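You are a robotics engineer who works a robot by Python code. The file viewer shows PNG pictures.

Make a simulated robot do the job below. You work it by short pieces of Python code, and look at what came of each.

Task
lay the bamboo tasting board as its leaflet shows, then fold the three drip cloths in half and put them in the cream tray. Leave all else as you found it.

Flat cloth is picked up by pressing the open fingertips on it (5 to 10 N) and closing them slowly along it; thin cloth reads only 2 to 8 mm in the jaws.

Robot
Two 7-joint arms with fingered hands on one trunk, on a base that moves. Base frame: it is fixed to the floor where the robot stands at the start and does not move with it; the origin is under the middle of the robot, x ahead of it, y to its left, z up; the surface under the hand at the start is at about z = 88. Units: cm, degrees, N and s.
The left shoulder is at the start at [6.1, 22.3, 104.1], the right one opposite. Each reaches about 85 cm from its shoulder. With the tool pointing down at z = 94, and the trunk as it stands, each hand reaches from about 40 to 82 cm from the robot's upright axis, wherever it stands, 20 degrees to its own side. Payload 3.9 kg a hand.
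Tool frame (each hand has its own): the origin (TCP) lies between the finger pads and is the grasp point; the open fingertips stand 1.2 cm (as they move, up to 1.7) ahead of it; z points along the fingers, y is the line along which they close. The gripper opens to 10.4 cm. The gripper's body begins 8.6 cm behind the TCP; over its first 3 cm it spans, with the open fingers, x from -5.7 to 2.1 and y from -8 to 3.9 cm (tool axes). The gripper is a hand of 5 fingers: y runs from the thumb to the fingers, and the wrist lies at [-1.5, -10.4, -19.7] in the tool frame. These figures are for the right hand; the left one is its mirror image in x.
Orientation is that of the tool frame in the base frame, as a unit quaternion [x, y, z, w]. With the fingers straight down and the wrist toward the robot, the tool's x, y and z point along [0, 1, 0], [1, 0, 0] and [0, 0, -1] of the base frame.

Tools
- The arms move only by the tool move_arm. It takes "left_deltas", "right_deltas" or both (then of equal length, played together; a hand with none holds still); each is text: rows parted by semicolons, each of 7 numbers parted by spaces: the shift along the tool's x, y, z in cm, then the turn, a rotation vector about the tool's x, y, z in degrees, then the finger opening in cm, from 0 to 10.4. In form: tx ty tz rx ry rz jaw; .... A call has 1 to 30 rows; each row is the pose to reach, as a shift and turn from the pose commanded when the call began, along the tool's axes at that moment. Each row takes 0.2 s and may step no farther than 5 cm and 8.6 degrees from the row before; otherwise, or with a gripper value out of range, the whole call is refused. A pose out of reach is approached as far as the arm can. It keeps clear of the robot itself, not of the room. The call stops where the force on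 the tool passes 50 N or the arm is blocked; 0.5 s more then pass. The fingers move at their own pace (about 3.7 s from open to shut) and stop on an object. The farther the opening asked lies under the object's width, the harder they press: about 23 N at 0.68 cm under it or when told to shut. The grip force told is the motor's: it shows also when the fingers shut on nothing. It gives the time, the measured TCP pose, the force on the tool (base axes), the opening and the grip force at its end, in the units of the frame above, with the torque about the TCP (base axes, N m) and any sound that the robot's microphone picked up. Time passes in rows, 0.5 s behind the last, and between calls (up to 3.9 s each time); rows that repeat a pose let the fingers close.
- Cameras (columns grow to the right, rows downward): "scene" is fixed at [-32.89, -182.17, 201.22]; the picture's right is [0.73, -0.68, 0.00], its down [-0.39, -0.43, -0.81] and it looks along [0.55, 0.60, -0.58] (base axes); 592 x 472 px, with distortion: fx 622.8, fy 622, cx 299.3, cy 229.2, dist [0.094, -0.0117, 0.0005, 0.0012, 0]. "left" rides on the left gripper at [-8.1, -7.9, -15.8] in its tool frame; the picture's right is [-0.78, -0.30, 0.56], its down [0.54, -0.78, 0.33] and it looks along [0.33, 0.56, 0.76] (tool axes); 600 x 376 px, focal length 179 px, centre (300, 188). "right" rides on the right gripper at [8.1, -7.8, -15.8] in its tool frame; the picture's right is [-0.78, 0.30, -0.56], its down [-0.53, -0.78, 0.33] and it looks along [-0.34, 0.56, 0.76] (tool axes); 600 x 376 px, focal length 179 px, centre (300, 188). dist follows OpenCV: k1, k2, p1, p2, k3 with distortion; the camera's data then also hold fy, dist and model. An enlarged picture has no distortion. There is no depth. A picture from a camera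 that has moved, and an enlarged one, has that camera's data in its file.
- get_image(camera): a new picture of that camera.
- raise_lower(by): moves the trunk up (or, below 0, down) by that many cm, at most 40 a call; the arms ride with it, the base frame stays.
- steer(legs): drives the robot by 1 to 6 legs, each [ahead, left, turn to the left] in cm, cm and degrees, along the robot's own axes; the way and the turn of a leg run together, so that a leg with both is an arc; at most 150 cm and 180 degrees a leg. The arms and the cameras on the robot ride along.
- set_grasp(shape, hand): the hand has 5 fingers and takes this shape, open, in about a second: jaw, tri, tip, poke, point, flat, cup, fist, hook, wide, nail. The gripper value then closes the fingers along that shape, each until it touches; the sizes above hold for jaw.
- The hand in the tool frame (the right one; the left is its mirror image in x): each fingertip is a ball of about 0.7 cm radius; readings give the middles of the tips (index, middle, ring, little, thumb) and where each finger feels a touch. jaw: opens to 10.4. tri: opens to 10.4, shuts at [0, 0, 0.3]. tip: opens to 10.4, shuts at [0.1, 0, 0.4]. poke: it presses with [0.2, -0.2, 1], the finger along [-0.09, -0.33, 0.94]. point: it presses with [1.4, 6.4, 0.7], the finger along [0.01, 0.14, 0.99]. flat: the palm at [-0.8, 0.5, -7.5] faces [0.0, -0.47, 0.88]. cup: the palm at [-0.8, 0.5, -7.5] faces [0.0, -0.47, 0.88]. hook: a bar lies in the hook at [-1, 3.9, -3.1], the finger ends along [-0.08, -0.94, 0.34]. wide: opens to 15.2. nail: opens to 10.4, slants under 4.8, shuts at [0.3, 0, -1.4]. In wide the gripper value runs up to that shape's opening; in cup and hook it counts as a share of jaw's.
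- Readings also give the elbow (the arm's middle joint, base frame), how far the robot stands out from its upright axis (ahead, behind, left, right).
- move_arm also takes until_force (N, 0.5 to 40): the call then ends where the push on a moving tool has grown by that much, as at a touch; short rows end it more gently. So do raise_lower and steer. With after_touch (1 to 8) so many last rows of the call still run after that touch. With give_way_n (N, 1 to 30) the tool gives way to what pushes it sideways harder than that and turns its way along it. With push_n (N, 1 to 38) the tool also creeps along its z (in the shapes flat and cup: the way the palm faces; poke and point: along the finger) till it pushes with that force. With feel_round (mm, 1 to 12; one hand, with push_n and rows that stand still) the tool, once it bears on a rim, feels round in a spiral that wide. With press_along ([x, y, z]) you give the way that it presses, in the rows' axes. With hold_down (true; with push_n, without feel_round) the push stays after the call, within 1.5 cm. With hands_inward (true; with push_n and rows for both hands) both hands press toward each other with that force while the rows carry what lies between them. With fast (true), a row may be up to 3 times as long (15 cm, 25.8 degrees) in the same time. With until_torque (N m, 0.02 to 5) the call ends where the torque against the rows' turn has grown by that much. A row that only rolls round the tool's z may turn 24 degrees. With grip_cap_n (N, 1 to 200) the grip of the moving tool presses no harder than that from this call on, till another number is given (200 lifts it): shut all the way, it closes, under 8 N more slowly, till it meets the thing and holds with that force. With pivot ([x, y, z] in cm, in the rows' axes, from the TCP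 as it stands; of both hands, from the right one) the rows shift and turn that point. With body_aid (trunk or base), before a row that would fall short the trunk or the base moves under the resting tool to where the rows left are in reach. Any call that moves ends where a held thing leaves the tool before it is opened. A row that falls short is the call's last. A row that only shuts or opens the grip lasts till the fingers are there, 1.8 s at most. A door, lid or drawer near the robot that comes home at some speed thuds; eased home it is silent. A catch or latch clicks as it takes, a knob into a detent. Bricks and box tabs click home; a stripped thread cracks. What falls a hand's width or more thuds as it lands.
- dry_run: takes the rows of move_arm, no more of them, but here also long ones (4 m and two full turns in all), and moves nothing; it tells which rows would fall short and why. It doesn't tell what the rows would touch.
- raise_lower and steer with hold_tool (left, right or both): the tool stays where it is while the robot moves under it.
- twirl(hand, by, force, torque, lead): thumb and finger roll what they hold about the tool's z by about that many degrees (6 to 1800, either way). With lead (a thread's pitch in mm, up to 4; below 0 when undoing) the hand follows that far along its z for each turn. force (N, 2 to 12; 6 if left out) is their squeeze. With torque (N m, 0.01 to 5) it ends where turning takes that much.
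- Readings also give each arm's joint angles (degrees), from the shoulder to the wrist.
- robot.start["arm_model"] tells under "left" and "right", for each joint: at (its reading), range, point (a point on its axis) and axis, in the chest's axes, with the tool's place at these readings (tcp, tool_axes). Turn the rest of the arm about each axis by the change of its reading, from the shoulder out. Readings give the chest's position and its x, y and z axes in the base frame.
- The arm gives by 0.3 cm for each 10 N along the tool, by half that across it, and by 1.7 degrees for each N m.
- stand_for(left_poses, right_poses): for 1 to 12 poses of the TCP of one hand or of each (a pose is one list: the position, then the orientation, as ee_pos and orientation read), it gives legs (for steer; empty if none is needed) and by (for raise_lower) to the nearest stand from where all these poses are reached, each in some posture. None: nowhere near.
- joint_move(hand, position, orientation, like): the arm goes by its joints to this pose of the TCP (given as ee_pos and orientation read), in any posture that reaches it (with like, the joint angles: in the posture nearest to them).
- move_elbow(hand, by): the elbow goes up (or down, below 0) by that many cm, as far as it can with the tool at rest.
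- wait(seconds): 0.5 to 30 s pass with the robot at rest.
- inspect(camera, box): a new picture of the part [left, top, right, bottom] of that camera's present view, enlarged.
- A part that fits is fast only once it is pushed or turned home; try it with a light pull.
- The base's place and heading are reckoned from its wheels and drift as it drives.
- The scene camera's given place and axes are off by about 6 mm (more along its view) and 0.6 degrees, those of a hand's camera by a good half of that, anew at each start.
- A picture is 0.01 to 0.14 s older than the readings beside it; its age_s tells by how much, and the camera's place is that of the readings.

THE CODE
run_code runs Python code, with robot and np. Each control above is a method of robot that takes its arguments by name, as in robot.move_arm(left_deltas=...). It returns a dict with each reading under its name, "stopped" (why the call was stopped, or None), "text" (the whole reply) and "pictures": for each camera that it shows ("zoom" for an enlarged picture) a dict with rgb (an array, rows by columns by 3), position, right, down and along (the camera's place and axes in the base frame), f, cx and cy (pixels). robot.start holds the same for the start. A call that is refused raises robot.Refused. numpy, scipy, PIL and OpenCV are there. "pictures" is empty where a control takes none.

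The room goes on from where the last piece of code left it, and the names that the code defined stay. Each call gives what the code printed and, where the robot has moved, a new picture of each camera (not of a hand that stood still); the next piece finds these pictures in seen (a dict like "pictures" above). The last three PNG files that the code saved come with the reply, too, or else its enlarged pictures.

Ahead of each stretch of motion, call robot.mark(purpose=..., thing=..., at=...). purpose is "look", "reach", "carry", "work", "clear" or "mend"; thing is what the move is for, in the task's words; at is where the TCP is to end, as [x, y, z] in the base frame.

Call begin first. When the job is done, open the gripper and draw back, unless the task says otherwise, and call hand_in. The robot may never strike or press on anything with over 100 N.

Request:
begin()

```text
The code runs in /workdir/runs/start0.
clock: 0.0
left_ee_pos: [50.34, -1.46, 104.05]
left_orientation: [0.707, 0.708, -0.001, -0.001]
left_contact_force: [0.0, 0.0, 0.0]
left_torque: [0.0, 0.0, 0.0]
left_gripper_width: 10.37
left_grasp_force: 0.0
left_shape: jaw
left_fingertips: [[-0.66, 5.84, 0.24], [1.06, 5.9, 0.35], [2.78, 6.03, -0.01], [4.27, 5.66, -1.82], [-0.07, -5.97, 0.14]]
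left_joint angles: [122.7, 15.8, -80.2, 96.8, 76.6, -97.1, 79.0]
left_elbow: [35.7, 29.3, 116.6]
right_ee_pos: [33.41, -36.52, 104.18]
right_orientation: [0.707, 0.707, 0.001, -0.002]
right_contact_force: [0.0, 0.0, 0.0]
right_torque: [0.0, 0.0, 0.0]
right_gripper_width: 10.37
right_grasp_force: 0.1
right_shape: jaw
right_fingertips: [[0.58, 5.8, 0.27], [-1.11, 5.97, 0.44], [-2.77, 5.92, 0.01], [-4.31, 5.71, -1.92], [-0.01, -5.8, 0.21]]
right_joint angles: [51.1, 127.8, -13.6, 130.0, 116.6, -60.9, 27.1]
right_elbow: [-5.2, -48.5, 120.3]
trunk travel left (down, up): [-16.6, 22.5]
robot x, y, heading: [-0.31, -0.01, -0.1]
stands out: [58.0, 43.0, 35.0, 56.0]
chest position: [2.28, -0.17, 104.76]
chest axes: [[0.9836, 0.0003, -0.1803], [0.0, 1.0, 0.0016], [0.1803, -0.0016, 0.9836]]
at 0 s; pictures: scene, right, left
```

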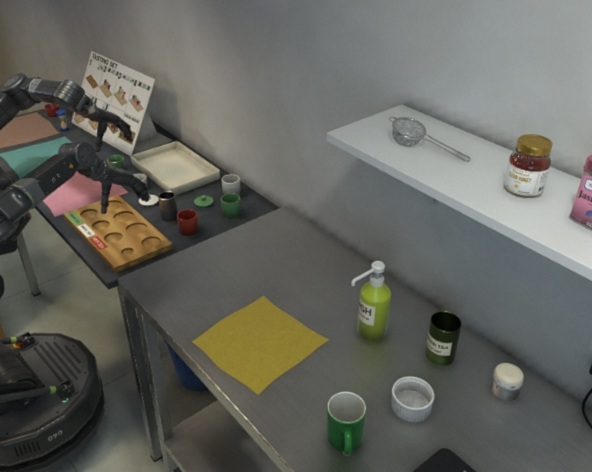

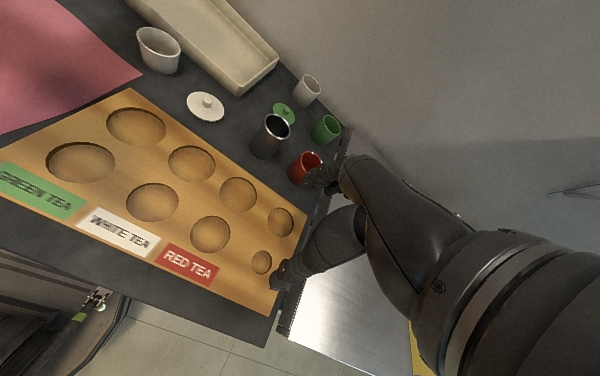

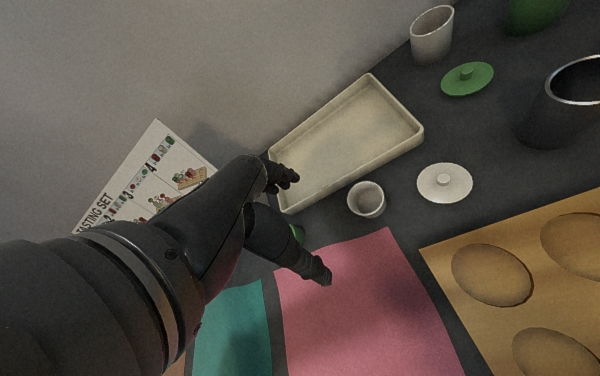

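```python
from PIL import Image
import cv2
print(robot.start.keys())
for k,v in robot.start['pictures'].items():
    print(k,{a:b for a,b in v.items() if a!='rgb'})
def zoom(cam,box,name):
    r=robot.inspect(camera=cam,box=box)
    p=r['pictures']['zoom']
    Image.fromarray(p['rgb']).save(name)
    print(name,p['rgb'].shape,{a:b for a,b in p.items() if a!='rgb'})
    return p
z1=zoom('scene',[65,45,165,155],'z1.png')
z2=zoom('scene',[40,130,270,290],'z2.png')
z3=zoom('left',[60,110,230,250],'z3.png')
```

```text
dict_keys(['stopped', 'text', 'clock', 'left_ee_pos', 'left_orientation', 'left_contact_force', 'left_torque', 'left_gripper_width', 'left_grasp_force', 'left_shape', 'left_fingertips', 'left_joint angles', 'left_elbow', 'right_ee_pos', 'right_orientation', 'right_contact_force', 'right_torque', 'right_gripper_width', 'right_grasp_force', 'right_shape', 'right_fingertips', 'right_joint angles', 'right_elbow', 'trunk travel left (down, up)', 'robot x, y, heading', 'stands out', 'chest position', 'chest axes', 'pictures', 'arm_model'])
scene {'position': array([ -32.89, -182.17,  201.22]), 'right': array([ 0.7349, -0.6782,  0.    ]), 'down': array([-0.3934, -0.4263, -0.8146]), 'along': array([ 0.5524,  0.5986, -0.5801]), 'f': 622.8, 'cx': 299.3, 'cy': 229.2, 'fy': 622.0, 'dist': array([ 0.094 , -0.0117,  0.0005,  0.0012,  0.    ]), 'model': 'radial', 'age_s': 0.024}
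right {'position': array([ 25.53, -28.45, 120.13]), 'right': array([ 0.2946, -0.778 ,  0.5549]), 'down': array([-0.7783, -0.5322, -0.3331]), 'along': array([ 0.5546, -0.3338, -0.7623]), 'f': 179.3, 'cx': 300.0, 'cy': 188.0, 'age_s': 0.02}
left {'position': array([ 42.48,  -9.61, 120.03]), 'right': array([-0.2969, -0.7757, -0.557 ]), 'down': array([-0.7765,  0.5356, -0.3319]), 'along': array([ 0.5558,  0.3341, -0.7613]), 'f': 179.3, 'cx': 300.0, 'cy': 188.0, 'age_s': 0.028}
z1.png (476, 592, 3) {'position': array([ -32.89, -182.17,  201.22]), 'right': array([ 0.7349, -0.6782,  0.    ]), 'down': array([-0.3934, -0.4263, -0.8146]), 'along': array([ 0.5524,  0.5986, -0.5801]), 'f': 2719.9, 'cx': 1091.3, 'cy': 796.6, 'age_s': 0.024}
z2.png (476, 592, 3) {'position': array([ -32.89, -182.17,  201.22]), 'right': array([ 0.7349, -0.6782,  0.    ]), 'down': array([-0.3934, -0.4263, -0.8146]), 'along': array([ 0.5524,  0.5986, -0.5801]), 'f': 1628.7, 'cx': 668.5, 'cy': 288.1, 'age_s': 0.024}
z3.png (376, 600, 3) {'position': array([ 42.48,  -9.61, 120.03]), 'right': array([-0.2969, -0.7757, -0.557 ]), 'down': array([-0.7765,  0.5356, -0.3319]), 'along': array([ 0.5558,  0.3341, -0.7613]), 'f': 481.5, 'cx': 716.3, 'cy': 209.5, 'age_s': 0.028}
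at 0 s; pictures: z1.png, z2.png, z3.png
```

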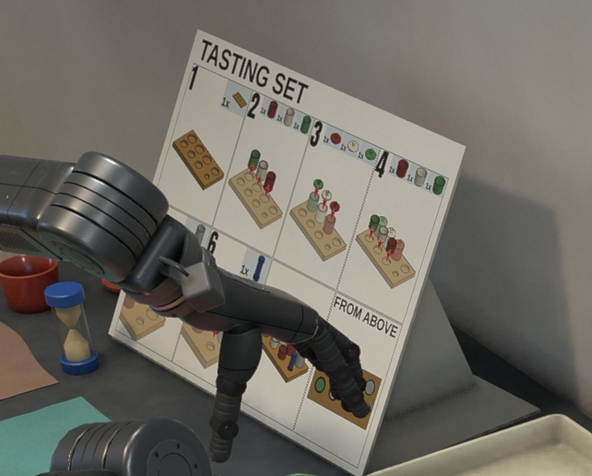

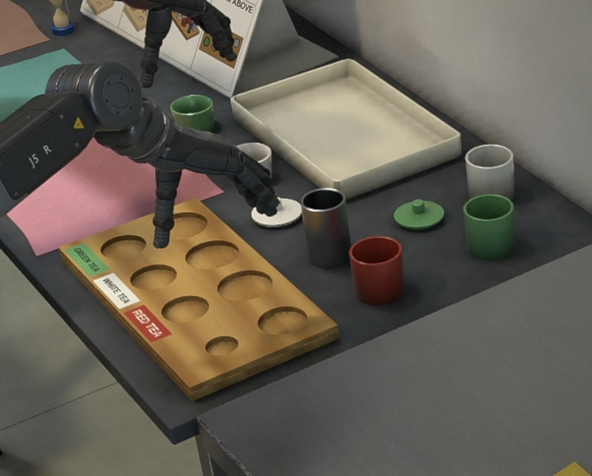

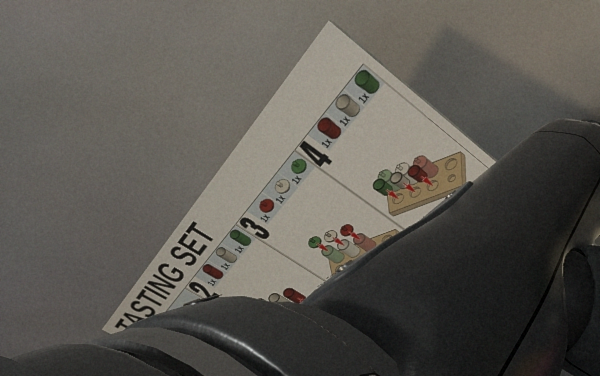

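```python
z1=zoom('scene',[85,55,155,115],'z1.png')
z2=zoom('scene',[0,80,110,190],'z2.png')
z3=zoom('left',[110,130,215,215],'z3.png')
```

```text
z1.png (476, 592, 3) {'position': array([ -32.89, -182.17,  201.22]), 'right': array([ 0.7349, -0.6782,  0.    ]), 'down': array([-0.3934, -0.4263, -0.8146]), 'along': array([ 0.5524,  0.5986, -0.5801]), 'f': 4979.1, 'cx': 1713.0, 'cy': 1379.0, 'age_s': 0.024}
z2.png (476, 592, 3) {'position': array([ -32.89, -182.17,  201.22]), 'right': array([ 0.7349, -0.6782,  0.    ]), 'down': array([-0.3934, -0.4263, -0.8146]), 'along': array([ 0.5524,  0.5986, -0.5801]), 'f': 2719.9, 'cx': 1307.6, 'cy': 644.5, 'age_s': 0.024}
z3.png (376, 600, 3) {'position': array([ 42.48,  -9.61, 120.03]), 'right': array([-0.2969, -0.7757, -0.557 ]), 'down': array([-0.7765,  0.5356, -0.3319]), 'along': array([ 0.5558,  0.3341, -0.7613]), 'f': 793.1, 'cx': 908.2, 'cy': 256.6, 'age_s': 0.028}
at 0 s; pictures: z1.png, z2.png, z3.png
```

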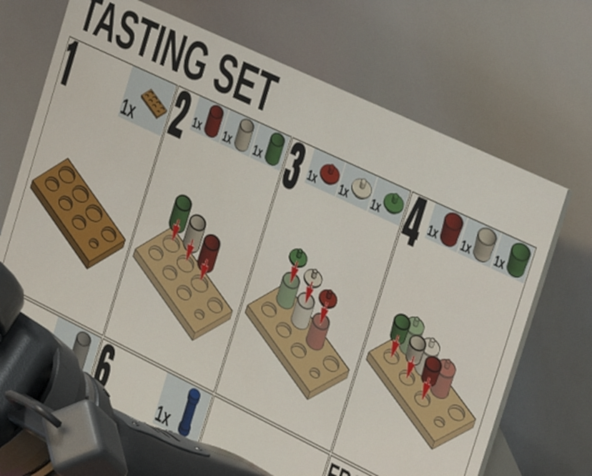

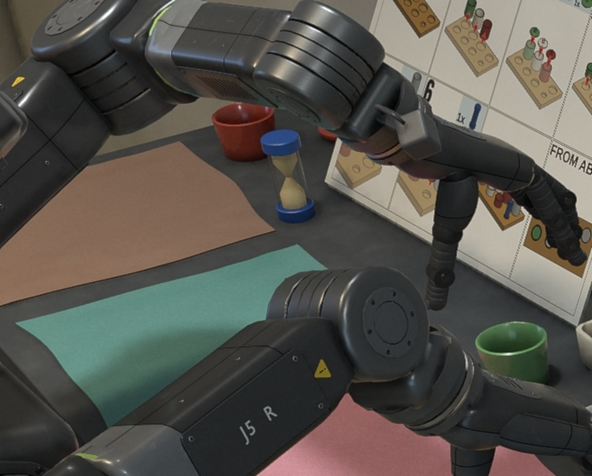

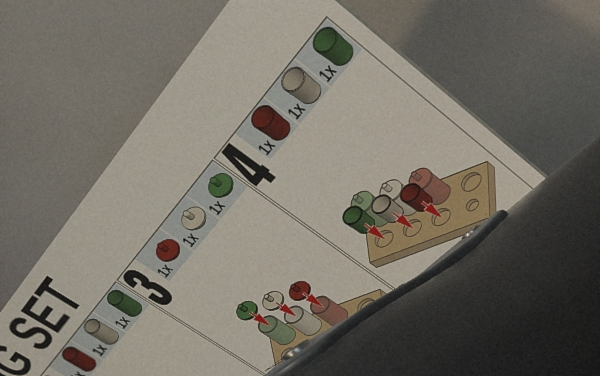

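```python
from scipy.spatial.transform import Rotation as Rot
def ray(p,u,v):
    if 'dist' in p and p.get('dist') is not None:
        K=np.array([[p['f'],0,p['cx']],[0,p.get('fy',p['f']),p['cy']],[0,0,1]])
        x,y=cv2.undistortPoints(np.array([[[u,v]]],float),K,np.array(p['dist']))[0,0]
    else:
        x=(u-p['cx'])/p['f'];y=(v-p['cy'])/p['f']
    d=p['right']*x+p['down']*y+p['along']
    return np.array(p['position']),d/np.linalg.norm(d)
def bp(p,u,v,z):
    o,d=ray(p,u,v); return o+d*(z-o[2])/d[2]
def proj(p,P):
    P=np.asarray(P,float);d=P-p['position']
    Z=d@p['along'];x=d@p['right']/Z;y=d@p['down']/Z
    if 'dist' in p and p.get('dist') is not None:
        k1,k2,p1,p2,k3=p['dist'];r2=x*x+y*y;c=1+k1*r2+k2*r2*r2+k3*r2**3
        x,y=x*c+2*p1*x*y+p2*(r2+2*x*x),y*c+p1*(r2+2*y*y)+2*p2*x*y
    u=p['f']*x+p['cx'];v=p.get('fy',p['f'])*y+p['cy']
    u=np.where(Z>0,u,-1e4)
    return np.stack([u,v],-1)
def tri(obs):
    A=np.zeros((3,3));b=np.zeros(3)
    for p,u,v in obs:
        o,d=ray(p,u,v);M=np.eye(3)-np.outer(d,d);A+=M;b+=M@o
    X=np.linalg.solve(A,b)
    return X,[np.round(proj(p,X)-[u,v],1) for p,u,v in obs]
def ortho(p,z,xr,yr,s=10,name=None,grid=5,gain=1.0):
    # picture up = +x, picture right = -y
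    H=int((xr[1]-xr[0])*s);W=int((yr[1]-yr[0])*s)
    X=xr[1]-(np.arange(H)+.5)/s;Y=yr[1]-(np.arange(W)+.5)/s
    P=np.stack([np.repeat(X[:,None],W,1),np.repeat(Y[None],H,0),np.full((H,W),z)],-1)
    uv=proj(p,P).astype(np.float32)
    im=cv2.remap(p['rgb'],uv[...,0],uv[...,1],cv2.INTER_CUBIC)
    im=np.clip(im.astype(float)*gain,0,255).astype(np.uint8)
    if grid:
        ov=im.copy()
        for x in np.arange(np.ceil(xr[0]/grid)*grid,xr[1],grid):
            r=int((xr[1]-x)*s);cv2.line(ov,(0,r),(W,r),(255,255,0),1)
        for y in np.arange(np.ceil(yr[0]/grid)*grid,yr[1],grid):
            c=int((yr[1]-y)*s);cv2.line(ov,(c,0),(c,H),(255,255,0),1)
        im=cv2.addWeighted(ov,.25,im,.75,0)
        for x in np.arange(np.ceil(xr[0]/grid)*grid,xr[1],grid):
            r=int((xr[1]-x)*s);cv2.putText(im,'%g'%x,(2,r-2),0,.4,(0,255,255),1)
        for y in np.arange(np.ceil(yr[0]/grid)*grid,yr[1],grid):
            c=int((yr[1]-y)*s);cv2.putText(im,'%g'%y,(c+2,12),0,.4,(0,255,255),1)
    if name: Image.fromarray(im).save(name)
    return im
S0=robot.start['pictures']
ortho(S0['scene'],88,(15,90),(-55,75),8,'o1.png',gain=1.3)
ortho(S0['right'],88,(15,90),(-55,35),10,'o2.png',gain=1.3)
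ortho(S0['left'],88,(15,90),(-55,35),10,'o3.png',gain=1.5)
print(robot.start['arm_model'])
```

```text
{'left': {'at': [122.71, 15.83, -80.23, 96.77, 76.61, -97.12, 78.97], 'range': [[-66.0, 170.0], [-23.0, 147.0], [-147.0, 147.0], [2.0, 144.0], [-164.0, 164.0], [-115.0, 115.0], [-172.0, 172.0]], 'point': [[3.92, 15.52, 0.03], [3.92, 22.47, 0.02], [11.87, 25.16, 5.13], [30.7, 29.53, 17.63], [32.7, 20.43, 20.92], [33.48, 0.42, 25.57], [37.53, 0.41, 21.85]], 'axis': [[-0.0003, -1.0, 0.0016], [-0.5409, 0.0015, 0.8411], [-0.8093, -0.2733, -0.52], [0.572, -0.1647, -0.8036], [-0.0377, 0.9733, -0.2263], [-0.6646, -0.1936, -0.7216], [-0.7358, 0.0016, 0.6772]], 'slides': [False, False, False, False, False, False, False], 'tcp': [47.3, -1.12, 8.06], 'tool_axes': [[-0.0004, 1.0, -0.0028], [0.9837, 0.0009, 0.18], [0.18, -0.0026, -0.9837]]}, 'right': {'at': [51.07, 127.81, -13.62, 129.98, 116.55, -60.87, 27.09], 'range': [[-66.0, 170.0], [-23.0, 147.0], [-147.0, 147.0], [2.0, 144.0], [-164.0, 164.0], [-115.0, 115.0], [-172.0, 172.0]], 'point': [[3.91, -15.19, 0.08], [3.91, -22.14, 0.09], [-0.78, -29.9, 3.88], [-10.22, -48.28, 14.02], [-1.42, -45.83, 17.77], [16.78, -37.67, 22.75], [20.83, -37.67, 19.03]], 'axis': [[-0.0003, -1.0, 0.0016], [-0.6278, -0.001, -0.7783], [-0.4774, -0.7893, 0.3861], [-0.4497, 0.597, 0.6644], [0.8852, 0.3972, 0.2422], [0.3077, -0.8904, 0.3355], [0.7357, -0.0009, -0.6773]], 'slides': [False, False, False, False, False, False, False], 'tcp': [30.61, -36.18, 5.23], 'tool_axes': [[0.0008, 1.0, -0.0004], [0.9837, -0.0007, 0.18], [0.18, -0.0006, -0.9837]]}}
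at 0 s; pictures: o1.png, o2.png, o3.png
```

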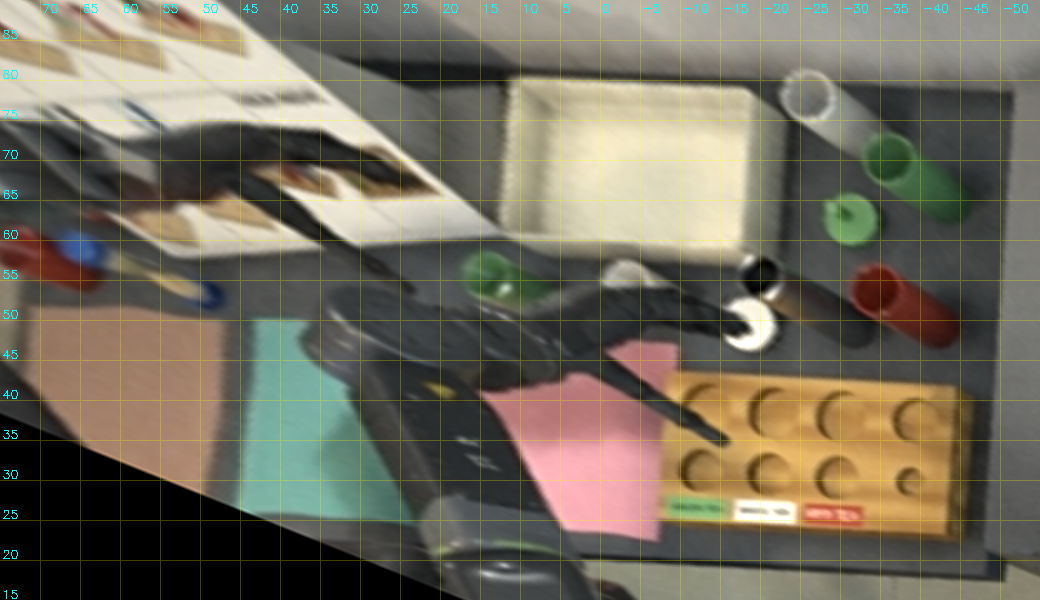

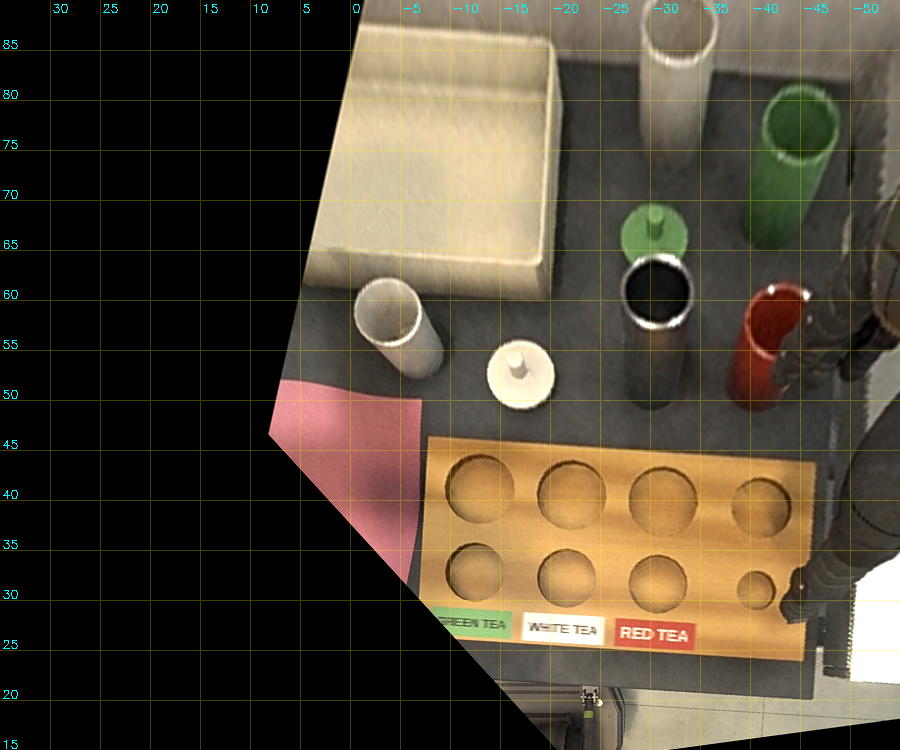

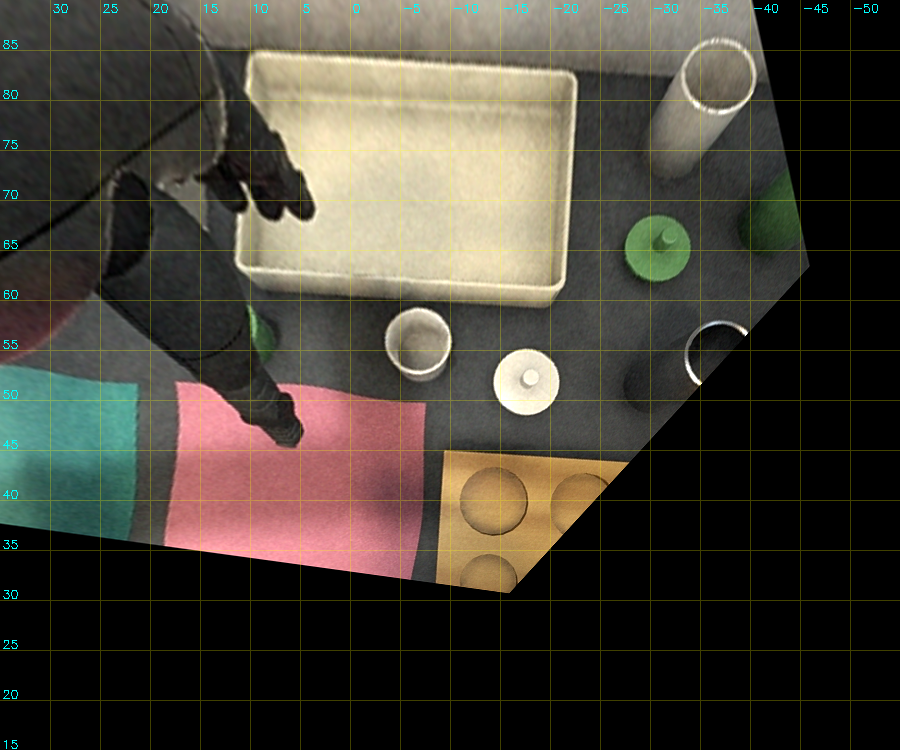

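```python
zr1=zoom('right',[235,60,355,200],'z1.png')
zr2=zoom('right',[120,15,250,135],'z2.png')
zl1=zoom('left',[395,0,600,160],'z3.png')
```

```text
z1.png (376, 600, 3) {'position': array([ 25.53, -28.45, 120.13]), 'right': array([ 0.2946, -0.778 ,  0.5549]), 'down': array([-0.7783, -0.5322, -0.3331]), 'along': array([ 0.5546, -0.3338, -0.7623]), 'f': 481.5, 'cx': 313.4, 'cy': 343.8, 'age_s': 0.02}
z2.png (376, 600, 3) {'position': array([ 25.53, -28.45, 120.13]), 'right': array([ 0.2946, -0.778 ,  0.5549]), 'down': array([-0.7783, -0.5322, -0.3331]), 'along': array([ 0.5546, -0.3338, -0.7623]), 'f': 561.8, 'cx': 660.3, 'cy': 542.1, 'age_s': 0.02}
z3.png (376, 600, 3) {'position': array([ 42.48,  -9.61, 120.03]), 'right': array([-0.2969, -0.7757, -0.557 ]), 'down': array([-0.7765,  0.5356, -0.3319]), 'along': array([ 0.5558,  0.3341, -0.7613]), 'f': 421.3, 'cx': -105.0, 'cy': 441.8, 'age_s': 0.028}
at 0 s; pictures: z1.png, z2.png, z3.png
```

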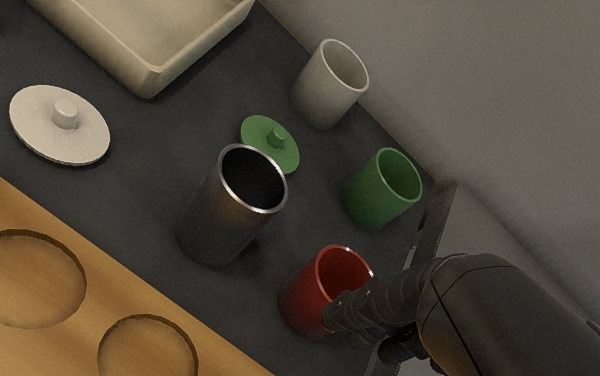

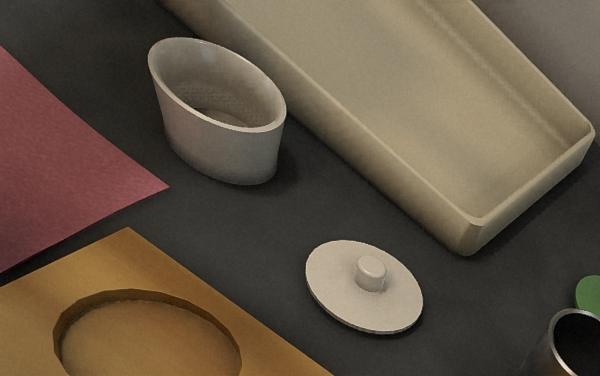

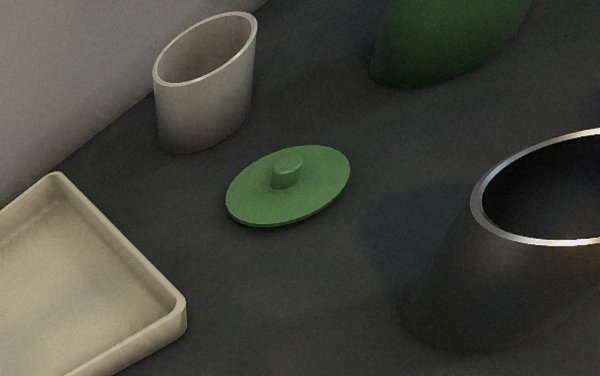

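```python
zl2=zoom('left',[335,145,505,265],'z1.png')
zr3=zoom('right',[30,80,310,320],'z2.png')
zl3=zoom('left',[420,190,600,376],'z3.png')
```

```text
z1.png (376, 600, 3) {'position': array([ 42.48,  -9.61, 120.03]), 'right': array([-0.2969, -0.7757, -0.557 ]), 'down': array([-0.7765,  0.5356, -0.3319]), 'along': array([ 0.5558,  0.3341, -0.7613]), 'f': 561.8, 'cx': -76.0, 'cy': 134.7, 'age_s': 0.028}
z2.png (376, 600, 3) {'position': array([ 25.53, -28.45, 120.13]), 'right': array([ 0.2946, -0.778 ,  0.5549]), 'down': array([-0.7783, -0.5322, -0.3331]), 'along': array([ 0.5546, -0.3338, -0.7623]), 'f': 280.9, 'cx': 470.0, 'cy': 169.2, 'age_s': 0.02}
z3.png (376, 600, 3) {'position': array([ 42.48,  -9.61, 120.03]), 'right': array([-0.2969, -0.7757, -0.557 ]), 'down': array([-0.7765,  0.5356, -0.3319]), 'along': array([ 0.5558,  0.3341, -0.7613]), 'f': 362.4, 'cx': -6.5, 'cy': -4.0, 'age_s': 0.028}
at 0 s; pictures: z1.png, z2.png, z3.png
```

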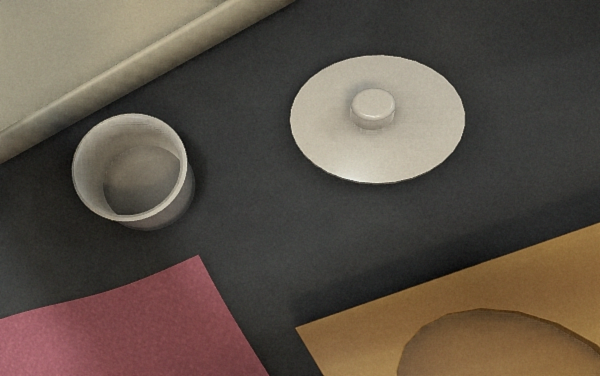

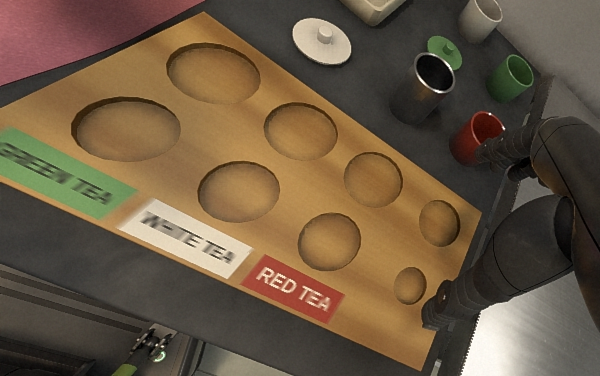

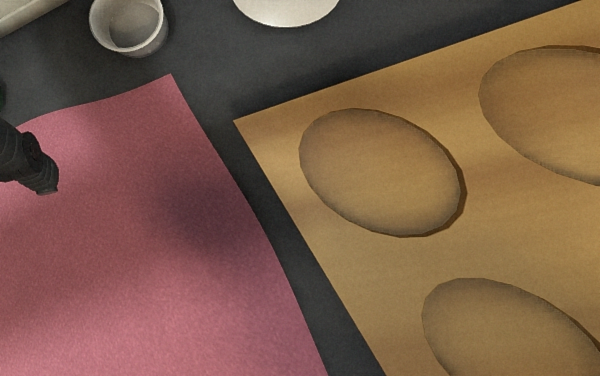

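```python
print('pink',tri([(zr2,169,187),(zl2,199,255)]))
print('board',tri([(zr2,129,227),(zl2,296,327)]))
print('wknob',tri([(zr2,371,266),(zl2,373,103)]))
print('gknob',tri([(zr1,277,134),(zl1,288,163)]))
from scipy.optimize import least_squares
def fitc(obs,x0,fixz=None,fixr=None):
    # obs: list of (pic,[(u,v)...]) ; circle horizontal
    def unpack(q):
        q=list(q);x,y=q[0],q[1];i=2
        if fixz is None: z=q[i];i+=1
        else: z=fixz
        r=q[i] if fixr is None else fixr
        return x,y,z,r
    def res(q):
        x,y,z,r=unpack(q);out=[]
        for p,pts in obs:
            for u,v in pts:
                P=bp(p,u,v,z);out.append(np.hypot(P[0]-x,P[1]-y)-r)
        return out
    q0=[x0[0],x0[1]]+([x0[2]] if fixz is None else [])+([x0[3]] if fixr is None else [])
    s=least_squares(res,q0)
    return np.round(unpack(s.x),2),round(float(np.std(s.fun)),3)
print('wcup rim',fitc([(zr2,[(148,57),(178,37),(230,51),(286,107),(258,132),(200,117),(165,88)]),(zl2,[(72,165),(132,113),(187,165),(128,221),(88,128),(172,128),(170,205),(88,203)])],(55,-7,92,3)))
print('wlid',fitc([(zr2,[(305,268),(345,239),(423,299),(385,333),(330,311),(395,256)]),(zl2,[(290,120),(380,55),(465,118),(377,182),(315,73),(440,72),(440,164),(315,164)])],(52,-17,89,3)))
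print('glid',fitc([(zr1,[(240,128),(256,115),(285,128),(299,160),(288,172)]),(zl1,[(225,200),(260,158),(315,145),(350,168),(320,207),(260,224)])],(65,-30,89,3)))
print('wmug',fitc([(zr1,[(320,48),(331,39),(355,52),(369,80),(360,92),(335,78)]),(zl1,[(153,74),(180,33),(240,11),(257,22),(235,59),(175,87)])],(75,-32,94,3)))
print('steel',fitc([(zr1,[(217,165),(238,144),(272,158),(288,190),(268,213),(232,197)]),(zl1,[(470,205),(500,165),(560,137),(598,128),(500,236),(570,246)])],(52,-30,96,3)))
```

```text
pink (array([49.45448481, -7.67770762, 88.63053867]), [array([-1., -0.]), array([ 0.1, -0.9])])
board (array([44.72348155, -9.53971407, 90.45651418]), [array([-0.7, -0. ]), array([ 0.1, -0.7])])
wknob (array([ 51.50350521, -17.48494502,  90.75214275]), [array([-2. ,  0.4]), array([ 0.4, -2.6])])
gknob (array([ 64.58504727, -30.35404573,  90.52311032]), [array([-0.5,  0.3]), array([ 0.2, -1.1])])
wcup rim (array([53.96, -7.34, 92.6 ,  2.83]), 0.095)
wlid (array([ 51.49, -17.47,  89.17,   3.21]), 0.133)
glid (array([ 64.57, -30.26,  89.04,   3.23]), 0.235)
wmug (array([ 74.88, -31.86,  94.29,   3.12]), 0.39)
steel (array([ 51.28, -30.01,  96.48,   2.69]), 0.246)
at 0 s; pictures: none, as the robot has not moved
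```

```python
from scipy.ndimage import map_coordinates, gaussian_filter
from scipy.optimize import minimize
def circ(c,n=72):
    a=np.linspace(0,2*np.pi,n,endpoint=False)
    return np.stack([c[0]+c[3]*np.cos(a),c[1]+c[3]*np.sin(a),np.full(n,c[2])],-1)
def overlay(p,circles,name,pts=(),scale=2,gain=1.3):
    im=cv2.resize(np.clip(p['rgb']*float(gain),0,255).astype(np.uint8),None,fx=scale,fy=scale,interpolation=cv2.INTER_CUBIC)
    for c in circles:
        uv=(proj(p,circ(c,48))+.5)*scale-.5
        for u,v in uv:
            if abs(u)<5000 and abs(v)<5000: cv2.circle(im,(int(round(u)),int(round(v))),1,(0,255,255),-1)
    for P in pts:
        u,v=(proj(p,P)+.5)*scale-.5
        if abs(u)<5000 and abs(v)<5000: cv2.drawMarker(im,(int(round(u)),int(round(v))),(255,0,255),cv2.MARKER_CROSS,10,1)
    Image.fromarray(im).save(name)
ortho(zr3,90.4,(22,48),(-48,-6),25,'o1.png',grid=2,gain=1.2)
ortho(zr1,94.4,(45,82),(-48,-22),25,'o2.png',grid=2,gain=1.8)
```

```text
at 0 s; pictures: o1.png, o2.png
```

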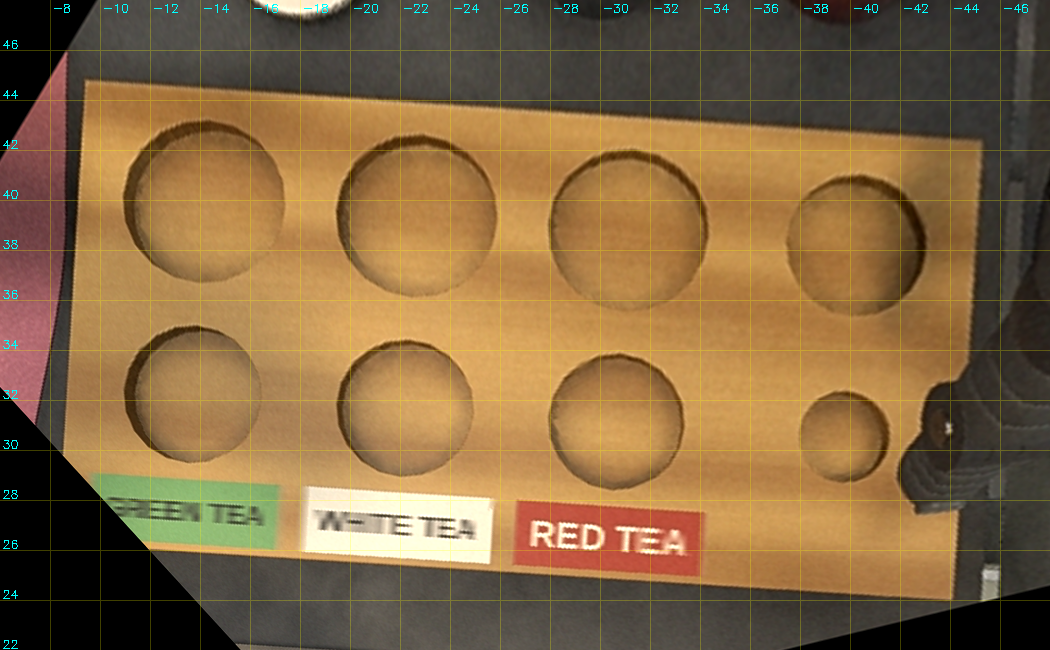

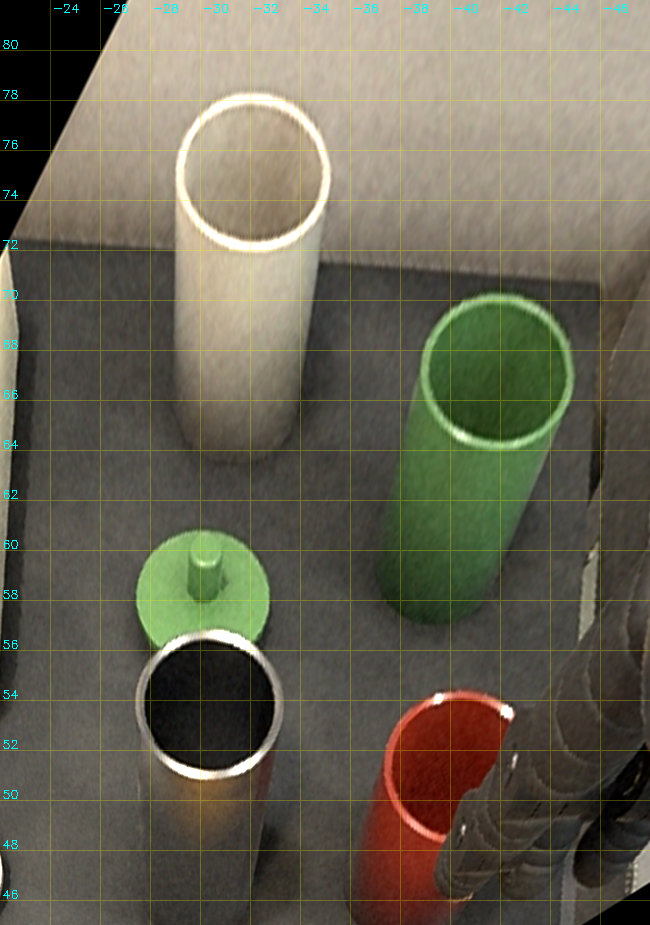

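```python
REC={'B1':(39.94,-14.16),'B2':(39.38,-22.66),'B3':(38.8,-31.14),'B4':(38.2,-40.24),'F1':(32.24,-13.72),'F2':(31.68,-22.2),'F3':(31.14,-30.64),'F4':(30.54,-39.76)}
R0=Rot.from_matrix(np.array([[0,1,0],[1,0,0],[0,0,-1.]]).T)
def ori(yaw=0,pitch=0,roll=0):
    # yaw about base z; pitch>0 leans the fingertips forward (along the tool's y), roll about the tool's y
    return Rot.from_euler('z',yaw,degrees=True)*Rot.from_euler('y',-pitch,degrees=True)*Rot.from_euler('x',roll,degrees=True)*R0
ST=dict(robot.start)
def upd(r):
    for k,v in r.items():
        if k not in('pictures',): ST[k]=v
    return r
def pose(h): return np.array(ST[h+'_ee_pos'],float),Rot.from_quat(ST[h+'_orientation'])
JAW={'left':10.4,'right':10.4}
def torows(h,poses):
    p0,r0=pose(h);out=[]
    for p,r,j in poses:
        t=r0.inv().apply(np.array(p)-p0);w=(r0.inv()*r).as_rotvec(degrees=True)
        out.append('%.3f %.3f %.3f %.3f %.3f %.3f %.2f'%(*t,*w,j))
    return '; '.join(out)
def dry(h,poses):
    r=robot.dry_run(**{h+'_deltas':torows(h,poses)});print(r['text']);return r
# own kinematics
AM=robot.start['arm_model']
def fk(h,q,full=False):
    m=AM[h];Rr=np.eye(3);t=np.zeros(3);pts=[];axs=[]
    for i in range(7):
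        a=np.array(m['axis'][i]);a=a/np.linalg.norm(a);p=np.array(m['point'][i])
        pts.append(Rr@p+t);axs.append(Rr@a)
        Ri=Rot.from_rotvec(a*np.radians(q[i]-m['at'][i])).as_matrix()
        t=t+Rr@(p-Ri@p);Rr=Rr@Ri
    P=Rr@np.array(m['tcp'])+t;T=Rr@np.array(m['tool_axes']).T
    return (P,T,np.array(pts),np.array(axs)) if full else (P,T)
def chest(): return np.array(ST['chest position']),np.array(ST['chest axes']).T
def ik(h,p,r,q0=None,ch=None,it=80):
    c,C=ch or chest();pt=C.T@(np.array(p)-c);Tt=C.T@r.as_matrix()
    q=np.array(q0 if q0 is not None else ST[h+'_joint angles'],float);rg=np.array(AM[h]['range'])
    for _ in range(it):
        P,T,pts,axs=fk(h,q,True)
        e=np.r_[pt-P,20*Rot.from_matrix(Tt@T.T).as_rotvec()]
        if np.linalg.norm(e)<.02:break
        J=np.r_[np.cross(axs,P-pts).T,20*axs.T]
        for _2 in range(3):
            dq=np.degrees(J.T@np.linalg.solve(J@J.T+2*np.eye(6),e));s=np.abs(dq).max()
            if s>10:dq*=10/s
            bad=((q+dq<rg[:,0])&(q<=rg[:,0]+1e-6))|((q+dq>rg[:,1])&(q>=rg[:,1]-1e-6))
            if not bad.any():break
            J[:,bad]=0
        q=np.clip(q+dq,rg[:,0],rg[:,1])
    return q,np.linalg.norm(e)
print(fk('right',ST['right_joint angles']))
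for nm,h,p,y in [('wmug','right',(75,-32,92.5),0),('wmug','right',(75,-32,92.5),-15),('gmug','right',(67.2,-41.9,92.5),0),('B1','right',(39.9,-14.2,94),0),('B1','right',(39.9,-14.2,94),30),('B3','right',(38.8,-31.1,94),0),
   ('F1','right',(32.2,-13.7,93),0),('F1','right',(32.2,-13.7,93),41),('F1','left',(32.2,-13.7,93),-49),('F2','left',(31.7,-22.2,93),-49),('F3','left',(31.1,-30.6,93),-49),('F4','left',(30.5,-39.8,95),-49),('B3','left',(38.8,-31.1,98),-49),
   ('rcup','left',(57,62,91),30),('rcup','left',(57,62,91),0),('rlid','left',(64,58,90),0),('hg','left',(53,49,93),0)]:
    q,e=ik(h,p,ori(y));print(nm,h,y,np.round(q),round(e,2))
    dry(h,[(np.array(p)+[0,0,10],ori(y),8),(p,ori(y),8)])
```

```text
(array([ 30.59094014, -36.15255579,   5.23157945]), array([[ 3.78925050e-04,  9.83740224e-01,  1.79781409e-01],
       [ 1.00000032e+00, -3.80271037e-04, -7.70504646e-06],
       [ 1.24970633e-04,  1.79780997e-01, -9.83740156e-01]]))
wmug right 0 [-66. 147.  75.  47.  94. -55.  16.] 0.52
every row is in reach
right fingertips at the last pose, as now bent (base frame): [[80.7, -31.4, 92.4], [80.8, -33.1, 92.3], [80.8, -34.8, 92.7], [80.6, -36.3, 94.6], [69.0, -31.9, 92.5]]
wmug right -15 [-66. 147.  76.  52.  81. -60.  39.] 0.89
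every row is in reach
right fingertips at the last pose, as now bent (base frame): [[80.7, -32.9, 92.4], [80.4, -34.5, 92.3], [79.9, -36.2, 92.7], [79.3, -37.6, 94.6], [69.3, -30.4, 92.5]]
gmug right 0 [-43. 137.  34.  64. 123. -41.   6.] 0.01
every row is in reach
right fingertips at the last pose, as now bent (base frame): [[72.9, -41.3, 92.4], [73.0, -43.0, 92.3], [73.0, -44.7, 92.7], [72.8, -46.1, 94.6], [61.2, -41.8, 92.5]]
B1 right 0 [-12. 147.  41. 139.  84. -51.  97.] 0.0
every row is in reach
right fingertips at the last pose, as now bent (base frame): [[45.7, -13.5, 93.8], [45.8, -15.2, 93.7], [45.8, -16.9, 94.1], [45.5, -18.4, 96.0], [34.0, -14.1, 93.9]]
B1 right 30 [ -5. 145.  26. 136.  96. -24.  52.] 0.01
every row is in reach
right fingertips at the last pose, as now bent (base frame): [[44.6, -10.7, 93.8], [45.5, -12.1, 93.7], [46.4, -13.6, 94.1], [46.9, -15.0, 96.0], [34.7, -17.1, 93.9]]
B3 right 0 [ 21. 128.  -5. 138.  89. -42.  57.] 0.0
every row is in reach
right fingertips at the last pose, as now bent (base frame): [[44.5, -30.4, 93.8], [44.6, -32.1, 93.7], [44.6, -33.8, 94.1], [44.4, -35.3, 96.0], [32.8, -31.0, 93.9]]
F1 right 0 [-15. 145.  54. 144.  94. -62.  98.] 2.79
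right hand would fall short: row 2 (row 2: joint 4 at its end (1 is at the shoulder); short by 7.2 cm and 0.0 degrees; the last pose is in reach with the trunk moved by -15.0 cm; with body_aid the robot looks for a place from which the rows are in reach)
right fingertips at the last pose, as now bent (base frame): [[38.0, -13.0, 92.8], [38.1, -14.7, 92.7], [38.1, -16.4, 93.1], [37.9, -17.9, 95.0], [26.3, -13.6, 92.9]]
F1 right 41 [ -4. 134.  30. 144. 105. -31.  35.] 1.58
right hand would fall short: row 2 (row 2: joint 4 at its end (1 is at the shoulder); short by 4.6 cm and 0.0 degrees; the last pose is in reach with the trunk moved by -10.0 cm; with body_aid the robot looks for a place from which the rows are in reach)
right fingertips at the last pose, as now bent (base frame): [[36.2, -9.4, 92.8], [37.3, -10.6, 92.7], [38.5, -11.9, 93.1], [39.3, -13.1, 95.0], [27.7, -17.5, 92.9]]
F1 left -49 [112.   5. -81. 120.  70. -79.  70.] 0.0
every row is in reach
left fingertips at the last pose, as now bent (base frame): [[35.5, -18.4, 92.8], [36.8, -17.3, 92.7], [38.2, -16.3, 93.1], [39.1, -15.1, 95.0], [28.3, -9.1, 92.8]]
F2 left -49 [113. -10. -83. 105.  69. -77.  70.] 0.0
every row is in reach
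left fingertips at the last pose, as now bent (base frame): [[35.0, -26.9, 92.8], [36.3, -25.8, 92.7], [37.7, -24.8, 93.1], [38.6, -23.6, 95.0], [27.8, -17.6, 92.9]]
F3 left -49 [124. -23. -90.  87.  78. -65.  69.] 0.17
left hand would fall short: row 1, 2 (row 1: the arm would meet the robot's body; short by 3.6 cm and 5.0 degrees; the last pose is in reach with the trunk moved by 5.0 cm; with body_aid the robot looks for a place from which the rows are in reach)
left fingertips at the last pose, as now bent (base frame): [[34.4, -35.3, 92.8], [35.7, -34.2, 92.7], [37.1, -33.2, 93.1], [38.0, -32.0, 95.0], [27.2, -26.0, 92.9]]
F4 left -49 [131. -23. -95.  79.  83. -50.  73.] 8.36
left hand would fall short: row 1, 2 (row 1: the arm would meet the robot's body; short by 15.6 cm and 17.0 degrees; no clear posture reaches the last pose from here; it does with the base 0.0 cm ahead and -10.0 to the left and the trunk moved by 15.0; with body_aid the robot looks for a place from which the rows are in reach)
left fingertips at the last pose, as now bent (base frame): [[33.8, -44.5, 94.8], [35.1, -43.4, 94.7], [36.5, -42.4, 95.1], [37.4, -41.2, 97.0], [26.6, -35.2, 94.8]]
B3 left -49 [117. -23. -80.  70.  76. -73.  49.] 0.01
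left hand would fall short: row 1, 2 (row 1: the arm would meet the robot's body; short by 4.6 cm and 7.0 degrees; the last pose is in reach with the trunk moved by 5.0 cm; with body_aid the robot looks for a place from which the rows are in reach)
left fingertips at the last pose, as now bent (base frame): [[42.1, -35.8, 97.8], [43.4, -34.7, 97.7], [44.8, -33.7, 98.1], [45.7, -32.5, 100.0], [34.9, -26.5, 97.9]]
rcup left 30 [107.  73. -87.  67.  72. -66.  26.] 0.01
every row is in reach
left fingertips at the last pose, as now bent (base frame): [[62.3, 64.5, 90.8], [61.6, 66.0, 90.7], [60.8, 67.5, 91.1], [59.8, 68.7, 93.0], [51.9, 59.1, 90.9]]
rcup left 0 [104.  71. -81.  53.  95. -66. -19.] 0.0
every row is in reach
left fingertips at the last pose, as now bent (base frame): [[62.8, 61.5, 90.8], [62.9, 63.2, 90.7], [63.0, 64.9, 91.1], [62.7, 66.4, 93.0], [51.1, 62.1, 90.9]]
rlid left 0 [103.  57. -80.  40.  93. -64. -19.] 0.02
every row is in reach
left fingertips at the last pose, as now bent (base frame): [[69.8, 57.5, 89.8], [69.9, 59.2, 89.7], [70.0, 60.9, 90.1], [69.7, 62.4, 92.0], [58.1, 58.1, 89.9]]
hg left 0 [107.  80. -82.  92.  84. -68.  12.] 0.0
every row is in reach
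left fingertips at the last pose, as now bent (base frame): [[58.8, 48.5, 92.8], [58.9, 50.2, 92.7], [59.0, 51.9, 93.1], [58.7, 53.4, 95.0], [47.1, 49.1, 92.9]]
at 0 s; pictures: scene
```

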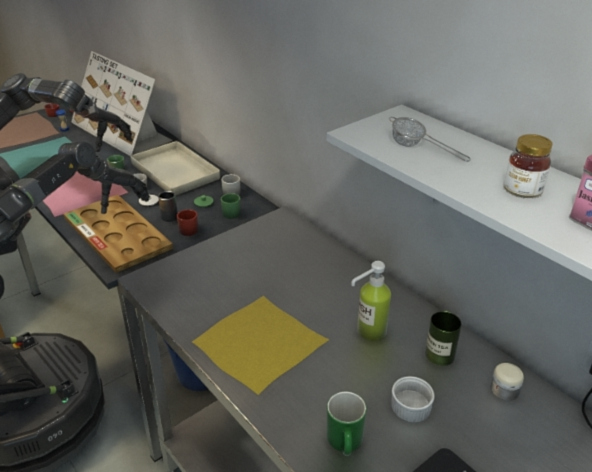

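```python
from scipy.spatial.transform import Slerp
def plan(h,wps,v=4.0,w=7.0,rad=4.0,n=None,ease=(1,1),start=None):
    p0,r0=start or pose(h)
    P=[p0]+[np.array(a[0],float) for a in wps];Rs=[r0]+[a[1] for a in wps]
    Jw=[JAW[h]]+[a[2] for a in wps]
    m=len(P)-1;L=[np.linalg.norm(P[i+1]-P[i]) for i in range(m)]
    u=np.linspace(0,m,200*m+1);Pa=np.array(P)
    pos=np.stack([np.interp(u,np.arange(m+1),Pa[:,k]) for k in range(3)],-1)
    for i in range(1,m):
        d=min(rad,.5*L[i-1],.5*L[i])
        if d<1e-3: continue
        a,b=d/L[i-1],d/L[i];A=P[i]+(P[i-1]-P[i])*a;B=P[i]+(P[i+1]-P[i])*b
        k=(u>=i-a)&(u<=i+b);t=np.where(u[k]<i,(u[k]-(i-a))/a*.5,.5+(u[k]-i)/b*.5)[:,None]
        pos[k]=(1-t)**2*A+2*t*(1-t)*P[i]+t**2*B
    sl=Slerp(np.arange(m+1),Rot.concatenate(Rs));rot=sl(u)
    ds=np.maximum(np.linalg.norm(np.diff(pos,axis=0),axis=1)/v,np.degrees((rot[:-1].inv()*rot[1:]).magnitude())/w)+1e-6
    s=np.r_[0,np.cumsum(ds)];S=s[-1]
    def prof(N):
        k=np.arange(N)+.5
        return np.minimum(1,np.minimum(k/(1.6*ease[0]+1e-6),(N-k)/(2.2*ease[1]+1e-6)))
    N=1
    while prof(N).sum()<S: N+=1
    if n: N=max(N,n)
    c=np.cumsum(prof(N));c=c/c[-1]*S
    uu=np.clip(np.interp(c,s,u),0,m)
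    return [(np.array([np.interp(x,u,pos[:,k]) for k in range(3)]),sl(x),Jw[int(min(m,np.ceil(x-1e-6)))]) for x in uu]
def show(r,hs=('left','right')):
    print('stopped:',r['stopped'],'t',r.get('clock'))
    for h in hs:
        if h+'_ee_pos' in r:
            e=(Rot.from_quat(r[h+'_orientation'])*R0.inv()).as_euler('ZYX',degrees=True)
            print(h,r[h+'_ee_pos'],'ypr',np.round(e*[1,-1,1],1),'F',r.get(h+'_contact_force'),'T',r.get(h+'_torque'),'w',r.get(h+'_gripper_width'),'g',r.get(h+'_grasp_force'),'q',r.get(h+'_joint angles'))
    base={'stopped','text','clock','pictures','trunk travel left (down, up)','robot x, y, heading','stands out','chest position','chest axes'}
    for k in r:
        if k not in base and not any(k==h+'_'+s for h in('left','right') for s in('ee_pos','orientation','contact_force','torque','gripper_width','grasp_force','shape','fingertips','joint angles','elbow')): print('  ',k,r[k])
PICS=[]
def mv(left=None,right=None,quiet=False,**kw):
    a={}
    if left is not None and right is not None:
        n=max(len(left),len(right));left=left+[left[-1]]*(n-len(left));right=right+[right[-1]]*(n-len(right))
    if left is not None:a['left_deltas']=torows('left',left)
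    if right is not None:a['right_deltas']=torows('right',right)
    r=upd(robot.move_arm(**a,**kw))
    if left is not None:JAW['left']=left[-1][2]
    if right is not None:JAW['right']=right[-1][2]
    PICS.append(r['pictures'])
    if not quiet: show(r,[h for h,x in(('left',left),('right',right)) if x is not None])
    return r
def go(h,wps,v=4.0,w=7.0,rad=4.0,ease=(1,1),n=None,hold=0,**kw):
    pl=plan(h,wps,v,w,rad,n,ease);pl=pl+[pl[-1]]*hold
    return mv(**{h:pl},**kw)
def go2(lw,rw,v=4.0,w=7.0,rad=4.0,**kw):
    n=max(len(plan('left',lw,v,w,rad)),len(plan('right',rw,v,w,rad)))
    return mv(plan('left',lw,v,w,rad,n),plan('right',rw,v,w,rad,n),**kw)
robot.mark(purpose='reach',thing='red mug',at=[51.6,-40.2,100.5])
r=upd(robot.set_grasp(shape='tri',hand='right'));print(r['right_fingertips'])
r=go2([((47,25,107),ori(5),10.4),((47,57,106),ori(10),10.4)],[((46,-39.5,103.5),ori(0),8.6),((51.4,-40.2,100.5),ori(0),8.6)],rad=10)
print(r['text'])
```

```text
[[0.88, 5.79, 0.28], [-0.93, 5.95, 0.34], [-2.48, -0.74, -5.04], [-3.71, -0.81, -5.45], [-0.01, -5.8, 0.21]]
stopped: None t 5.5
left [46.85, 57.17, 106.0] ypr [10.1 -0.2  0. ] F [0.4, -0.1, 0.2] T [0.0, 0.06, -0.01] w 10.37 g 0.1 q [117.9, 80.7, -68.3, 80.4, 80.5, -92.5, 7.0]
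right [51.3, -40.01, 100.68] ypr [ 0.  -0.  -0.2] F [0.1, 0.0, -0.1] T [0.01, 0.01, 0.01] w 8.62 g 0.0 q [0.9, 127.0, 10.6, 101.9, 112.4, -46.8, 22.0]
   left joints allow a turn about the tool's z of [70.0, -110.0]
   right joints allow a turn about the tool's z of [130.0, -120.0]
clock: 5.5
left_ee_pos: [46.85, 57.17, 106.0]
left_orientation: [0.642, 0.767, -0.001, -0.001]
left_contact_force: [0.4, -0.1, 0.2]
left_torque: [0.0, 0.06, -0.01]
left_gripper_width: 10.37
left_grasp_force: 0.1
left_shape: jaw
left_fingertips: [[-0.66, 5.84, 0.24], [1.06, 5.9, 0.35], [2.78, 6.03, -0.01], [4.27, 5.66, -1.82], [-0.07, -5.97, 0.14]]
left_joint angles: [117.9, 80.7, -68.3, 80.4, 80.5, -92.5, 7.0]
left_elbow: [12.7, 54.3, 107.0]
right_ee_pos: [51.3, -40.01, 100.68]
right_orientation: [0.707, 0.707, -0.001, 0.001]
right_contact_force: [0.1, 0.0, -0.1]
right_torque: [0.01, 0.01, 0.01]
right_gripper_width: 8.62
right_grasp_force: 0.0
right_shape: tri
right_fingertips: [[0.97, 5.02, 0.42], [-0.88, 5.08, 0.44], [-2.43, -0.69, -5.54], [-3.61, -0.81, -6.23], [-0.03, -5.2, 0.27]]
right_joint angles: [0.9, 127.0, 10.6, 101.9, 112.4, -46.8, 22.0]
right_elbow: [11.4, -48.2, 123.5]
left joints allow a turn about the tool's z of: [70.0, -110.0]
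right joints allow a turn about the tool's z of: [130.0, -120.0]
trunk travel left (down, up): [-16.6, 22.5]
robot x, y, heading: [-0.31, -0.01, -0.1]
stands out: [59.0, 43.0, 64.0, 56.0]
chest position: [2.28, 0.04, 104.77]
chest axes: [[0.9837, -0.0001, -0.18], [0.0, 1.0, -0.0004], [0.18, 0.0004, 0.9837]]
at 6 s; pictures: scene, right, left
```

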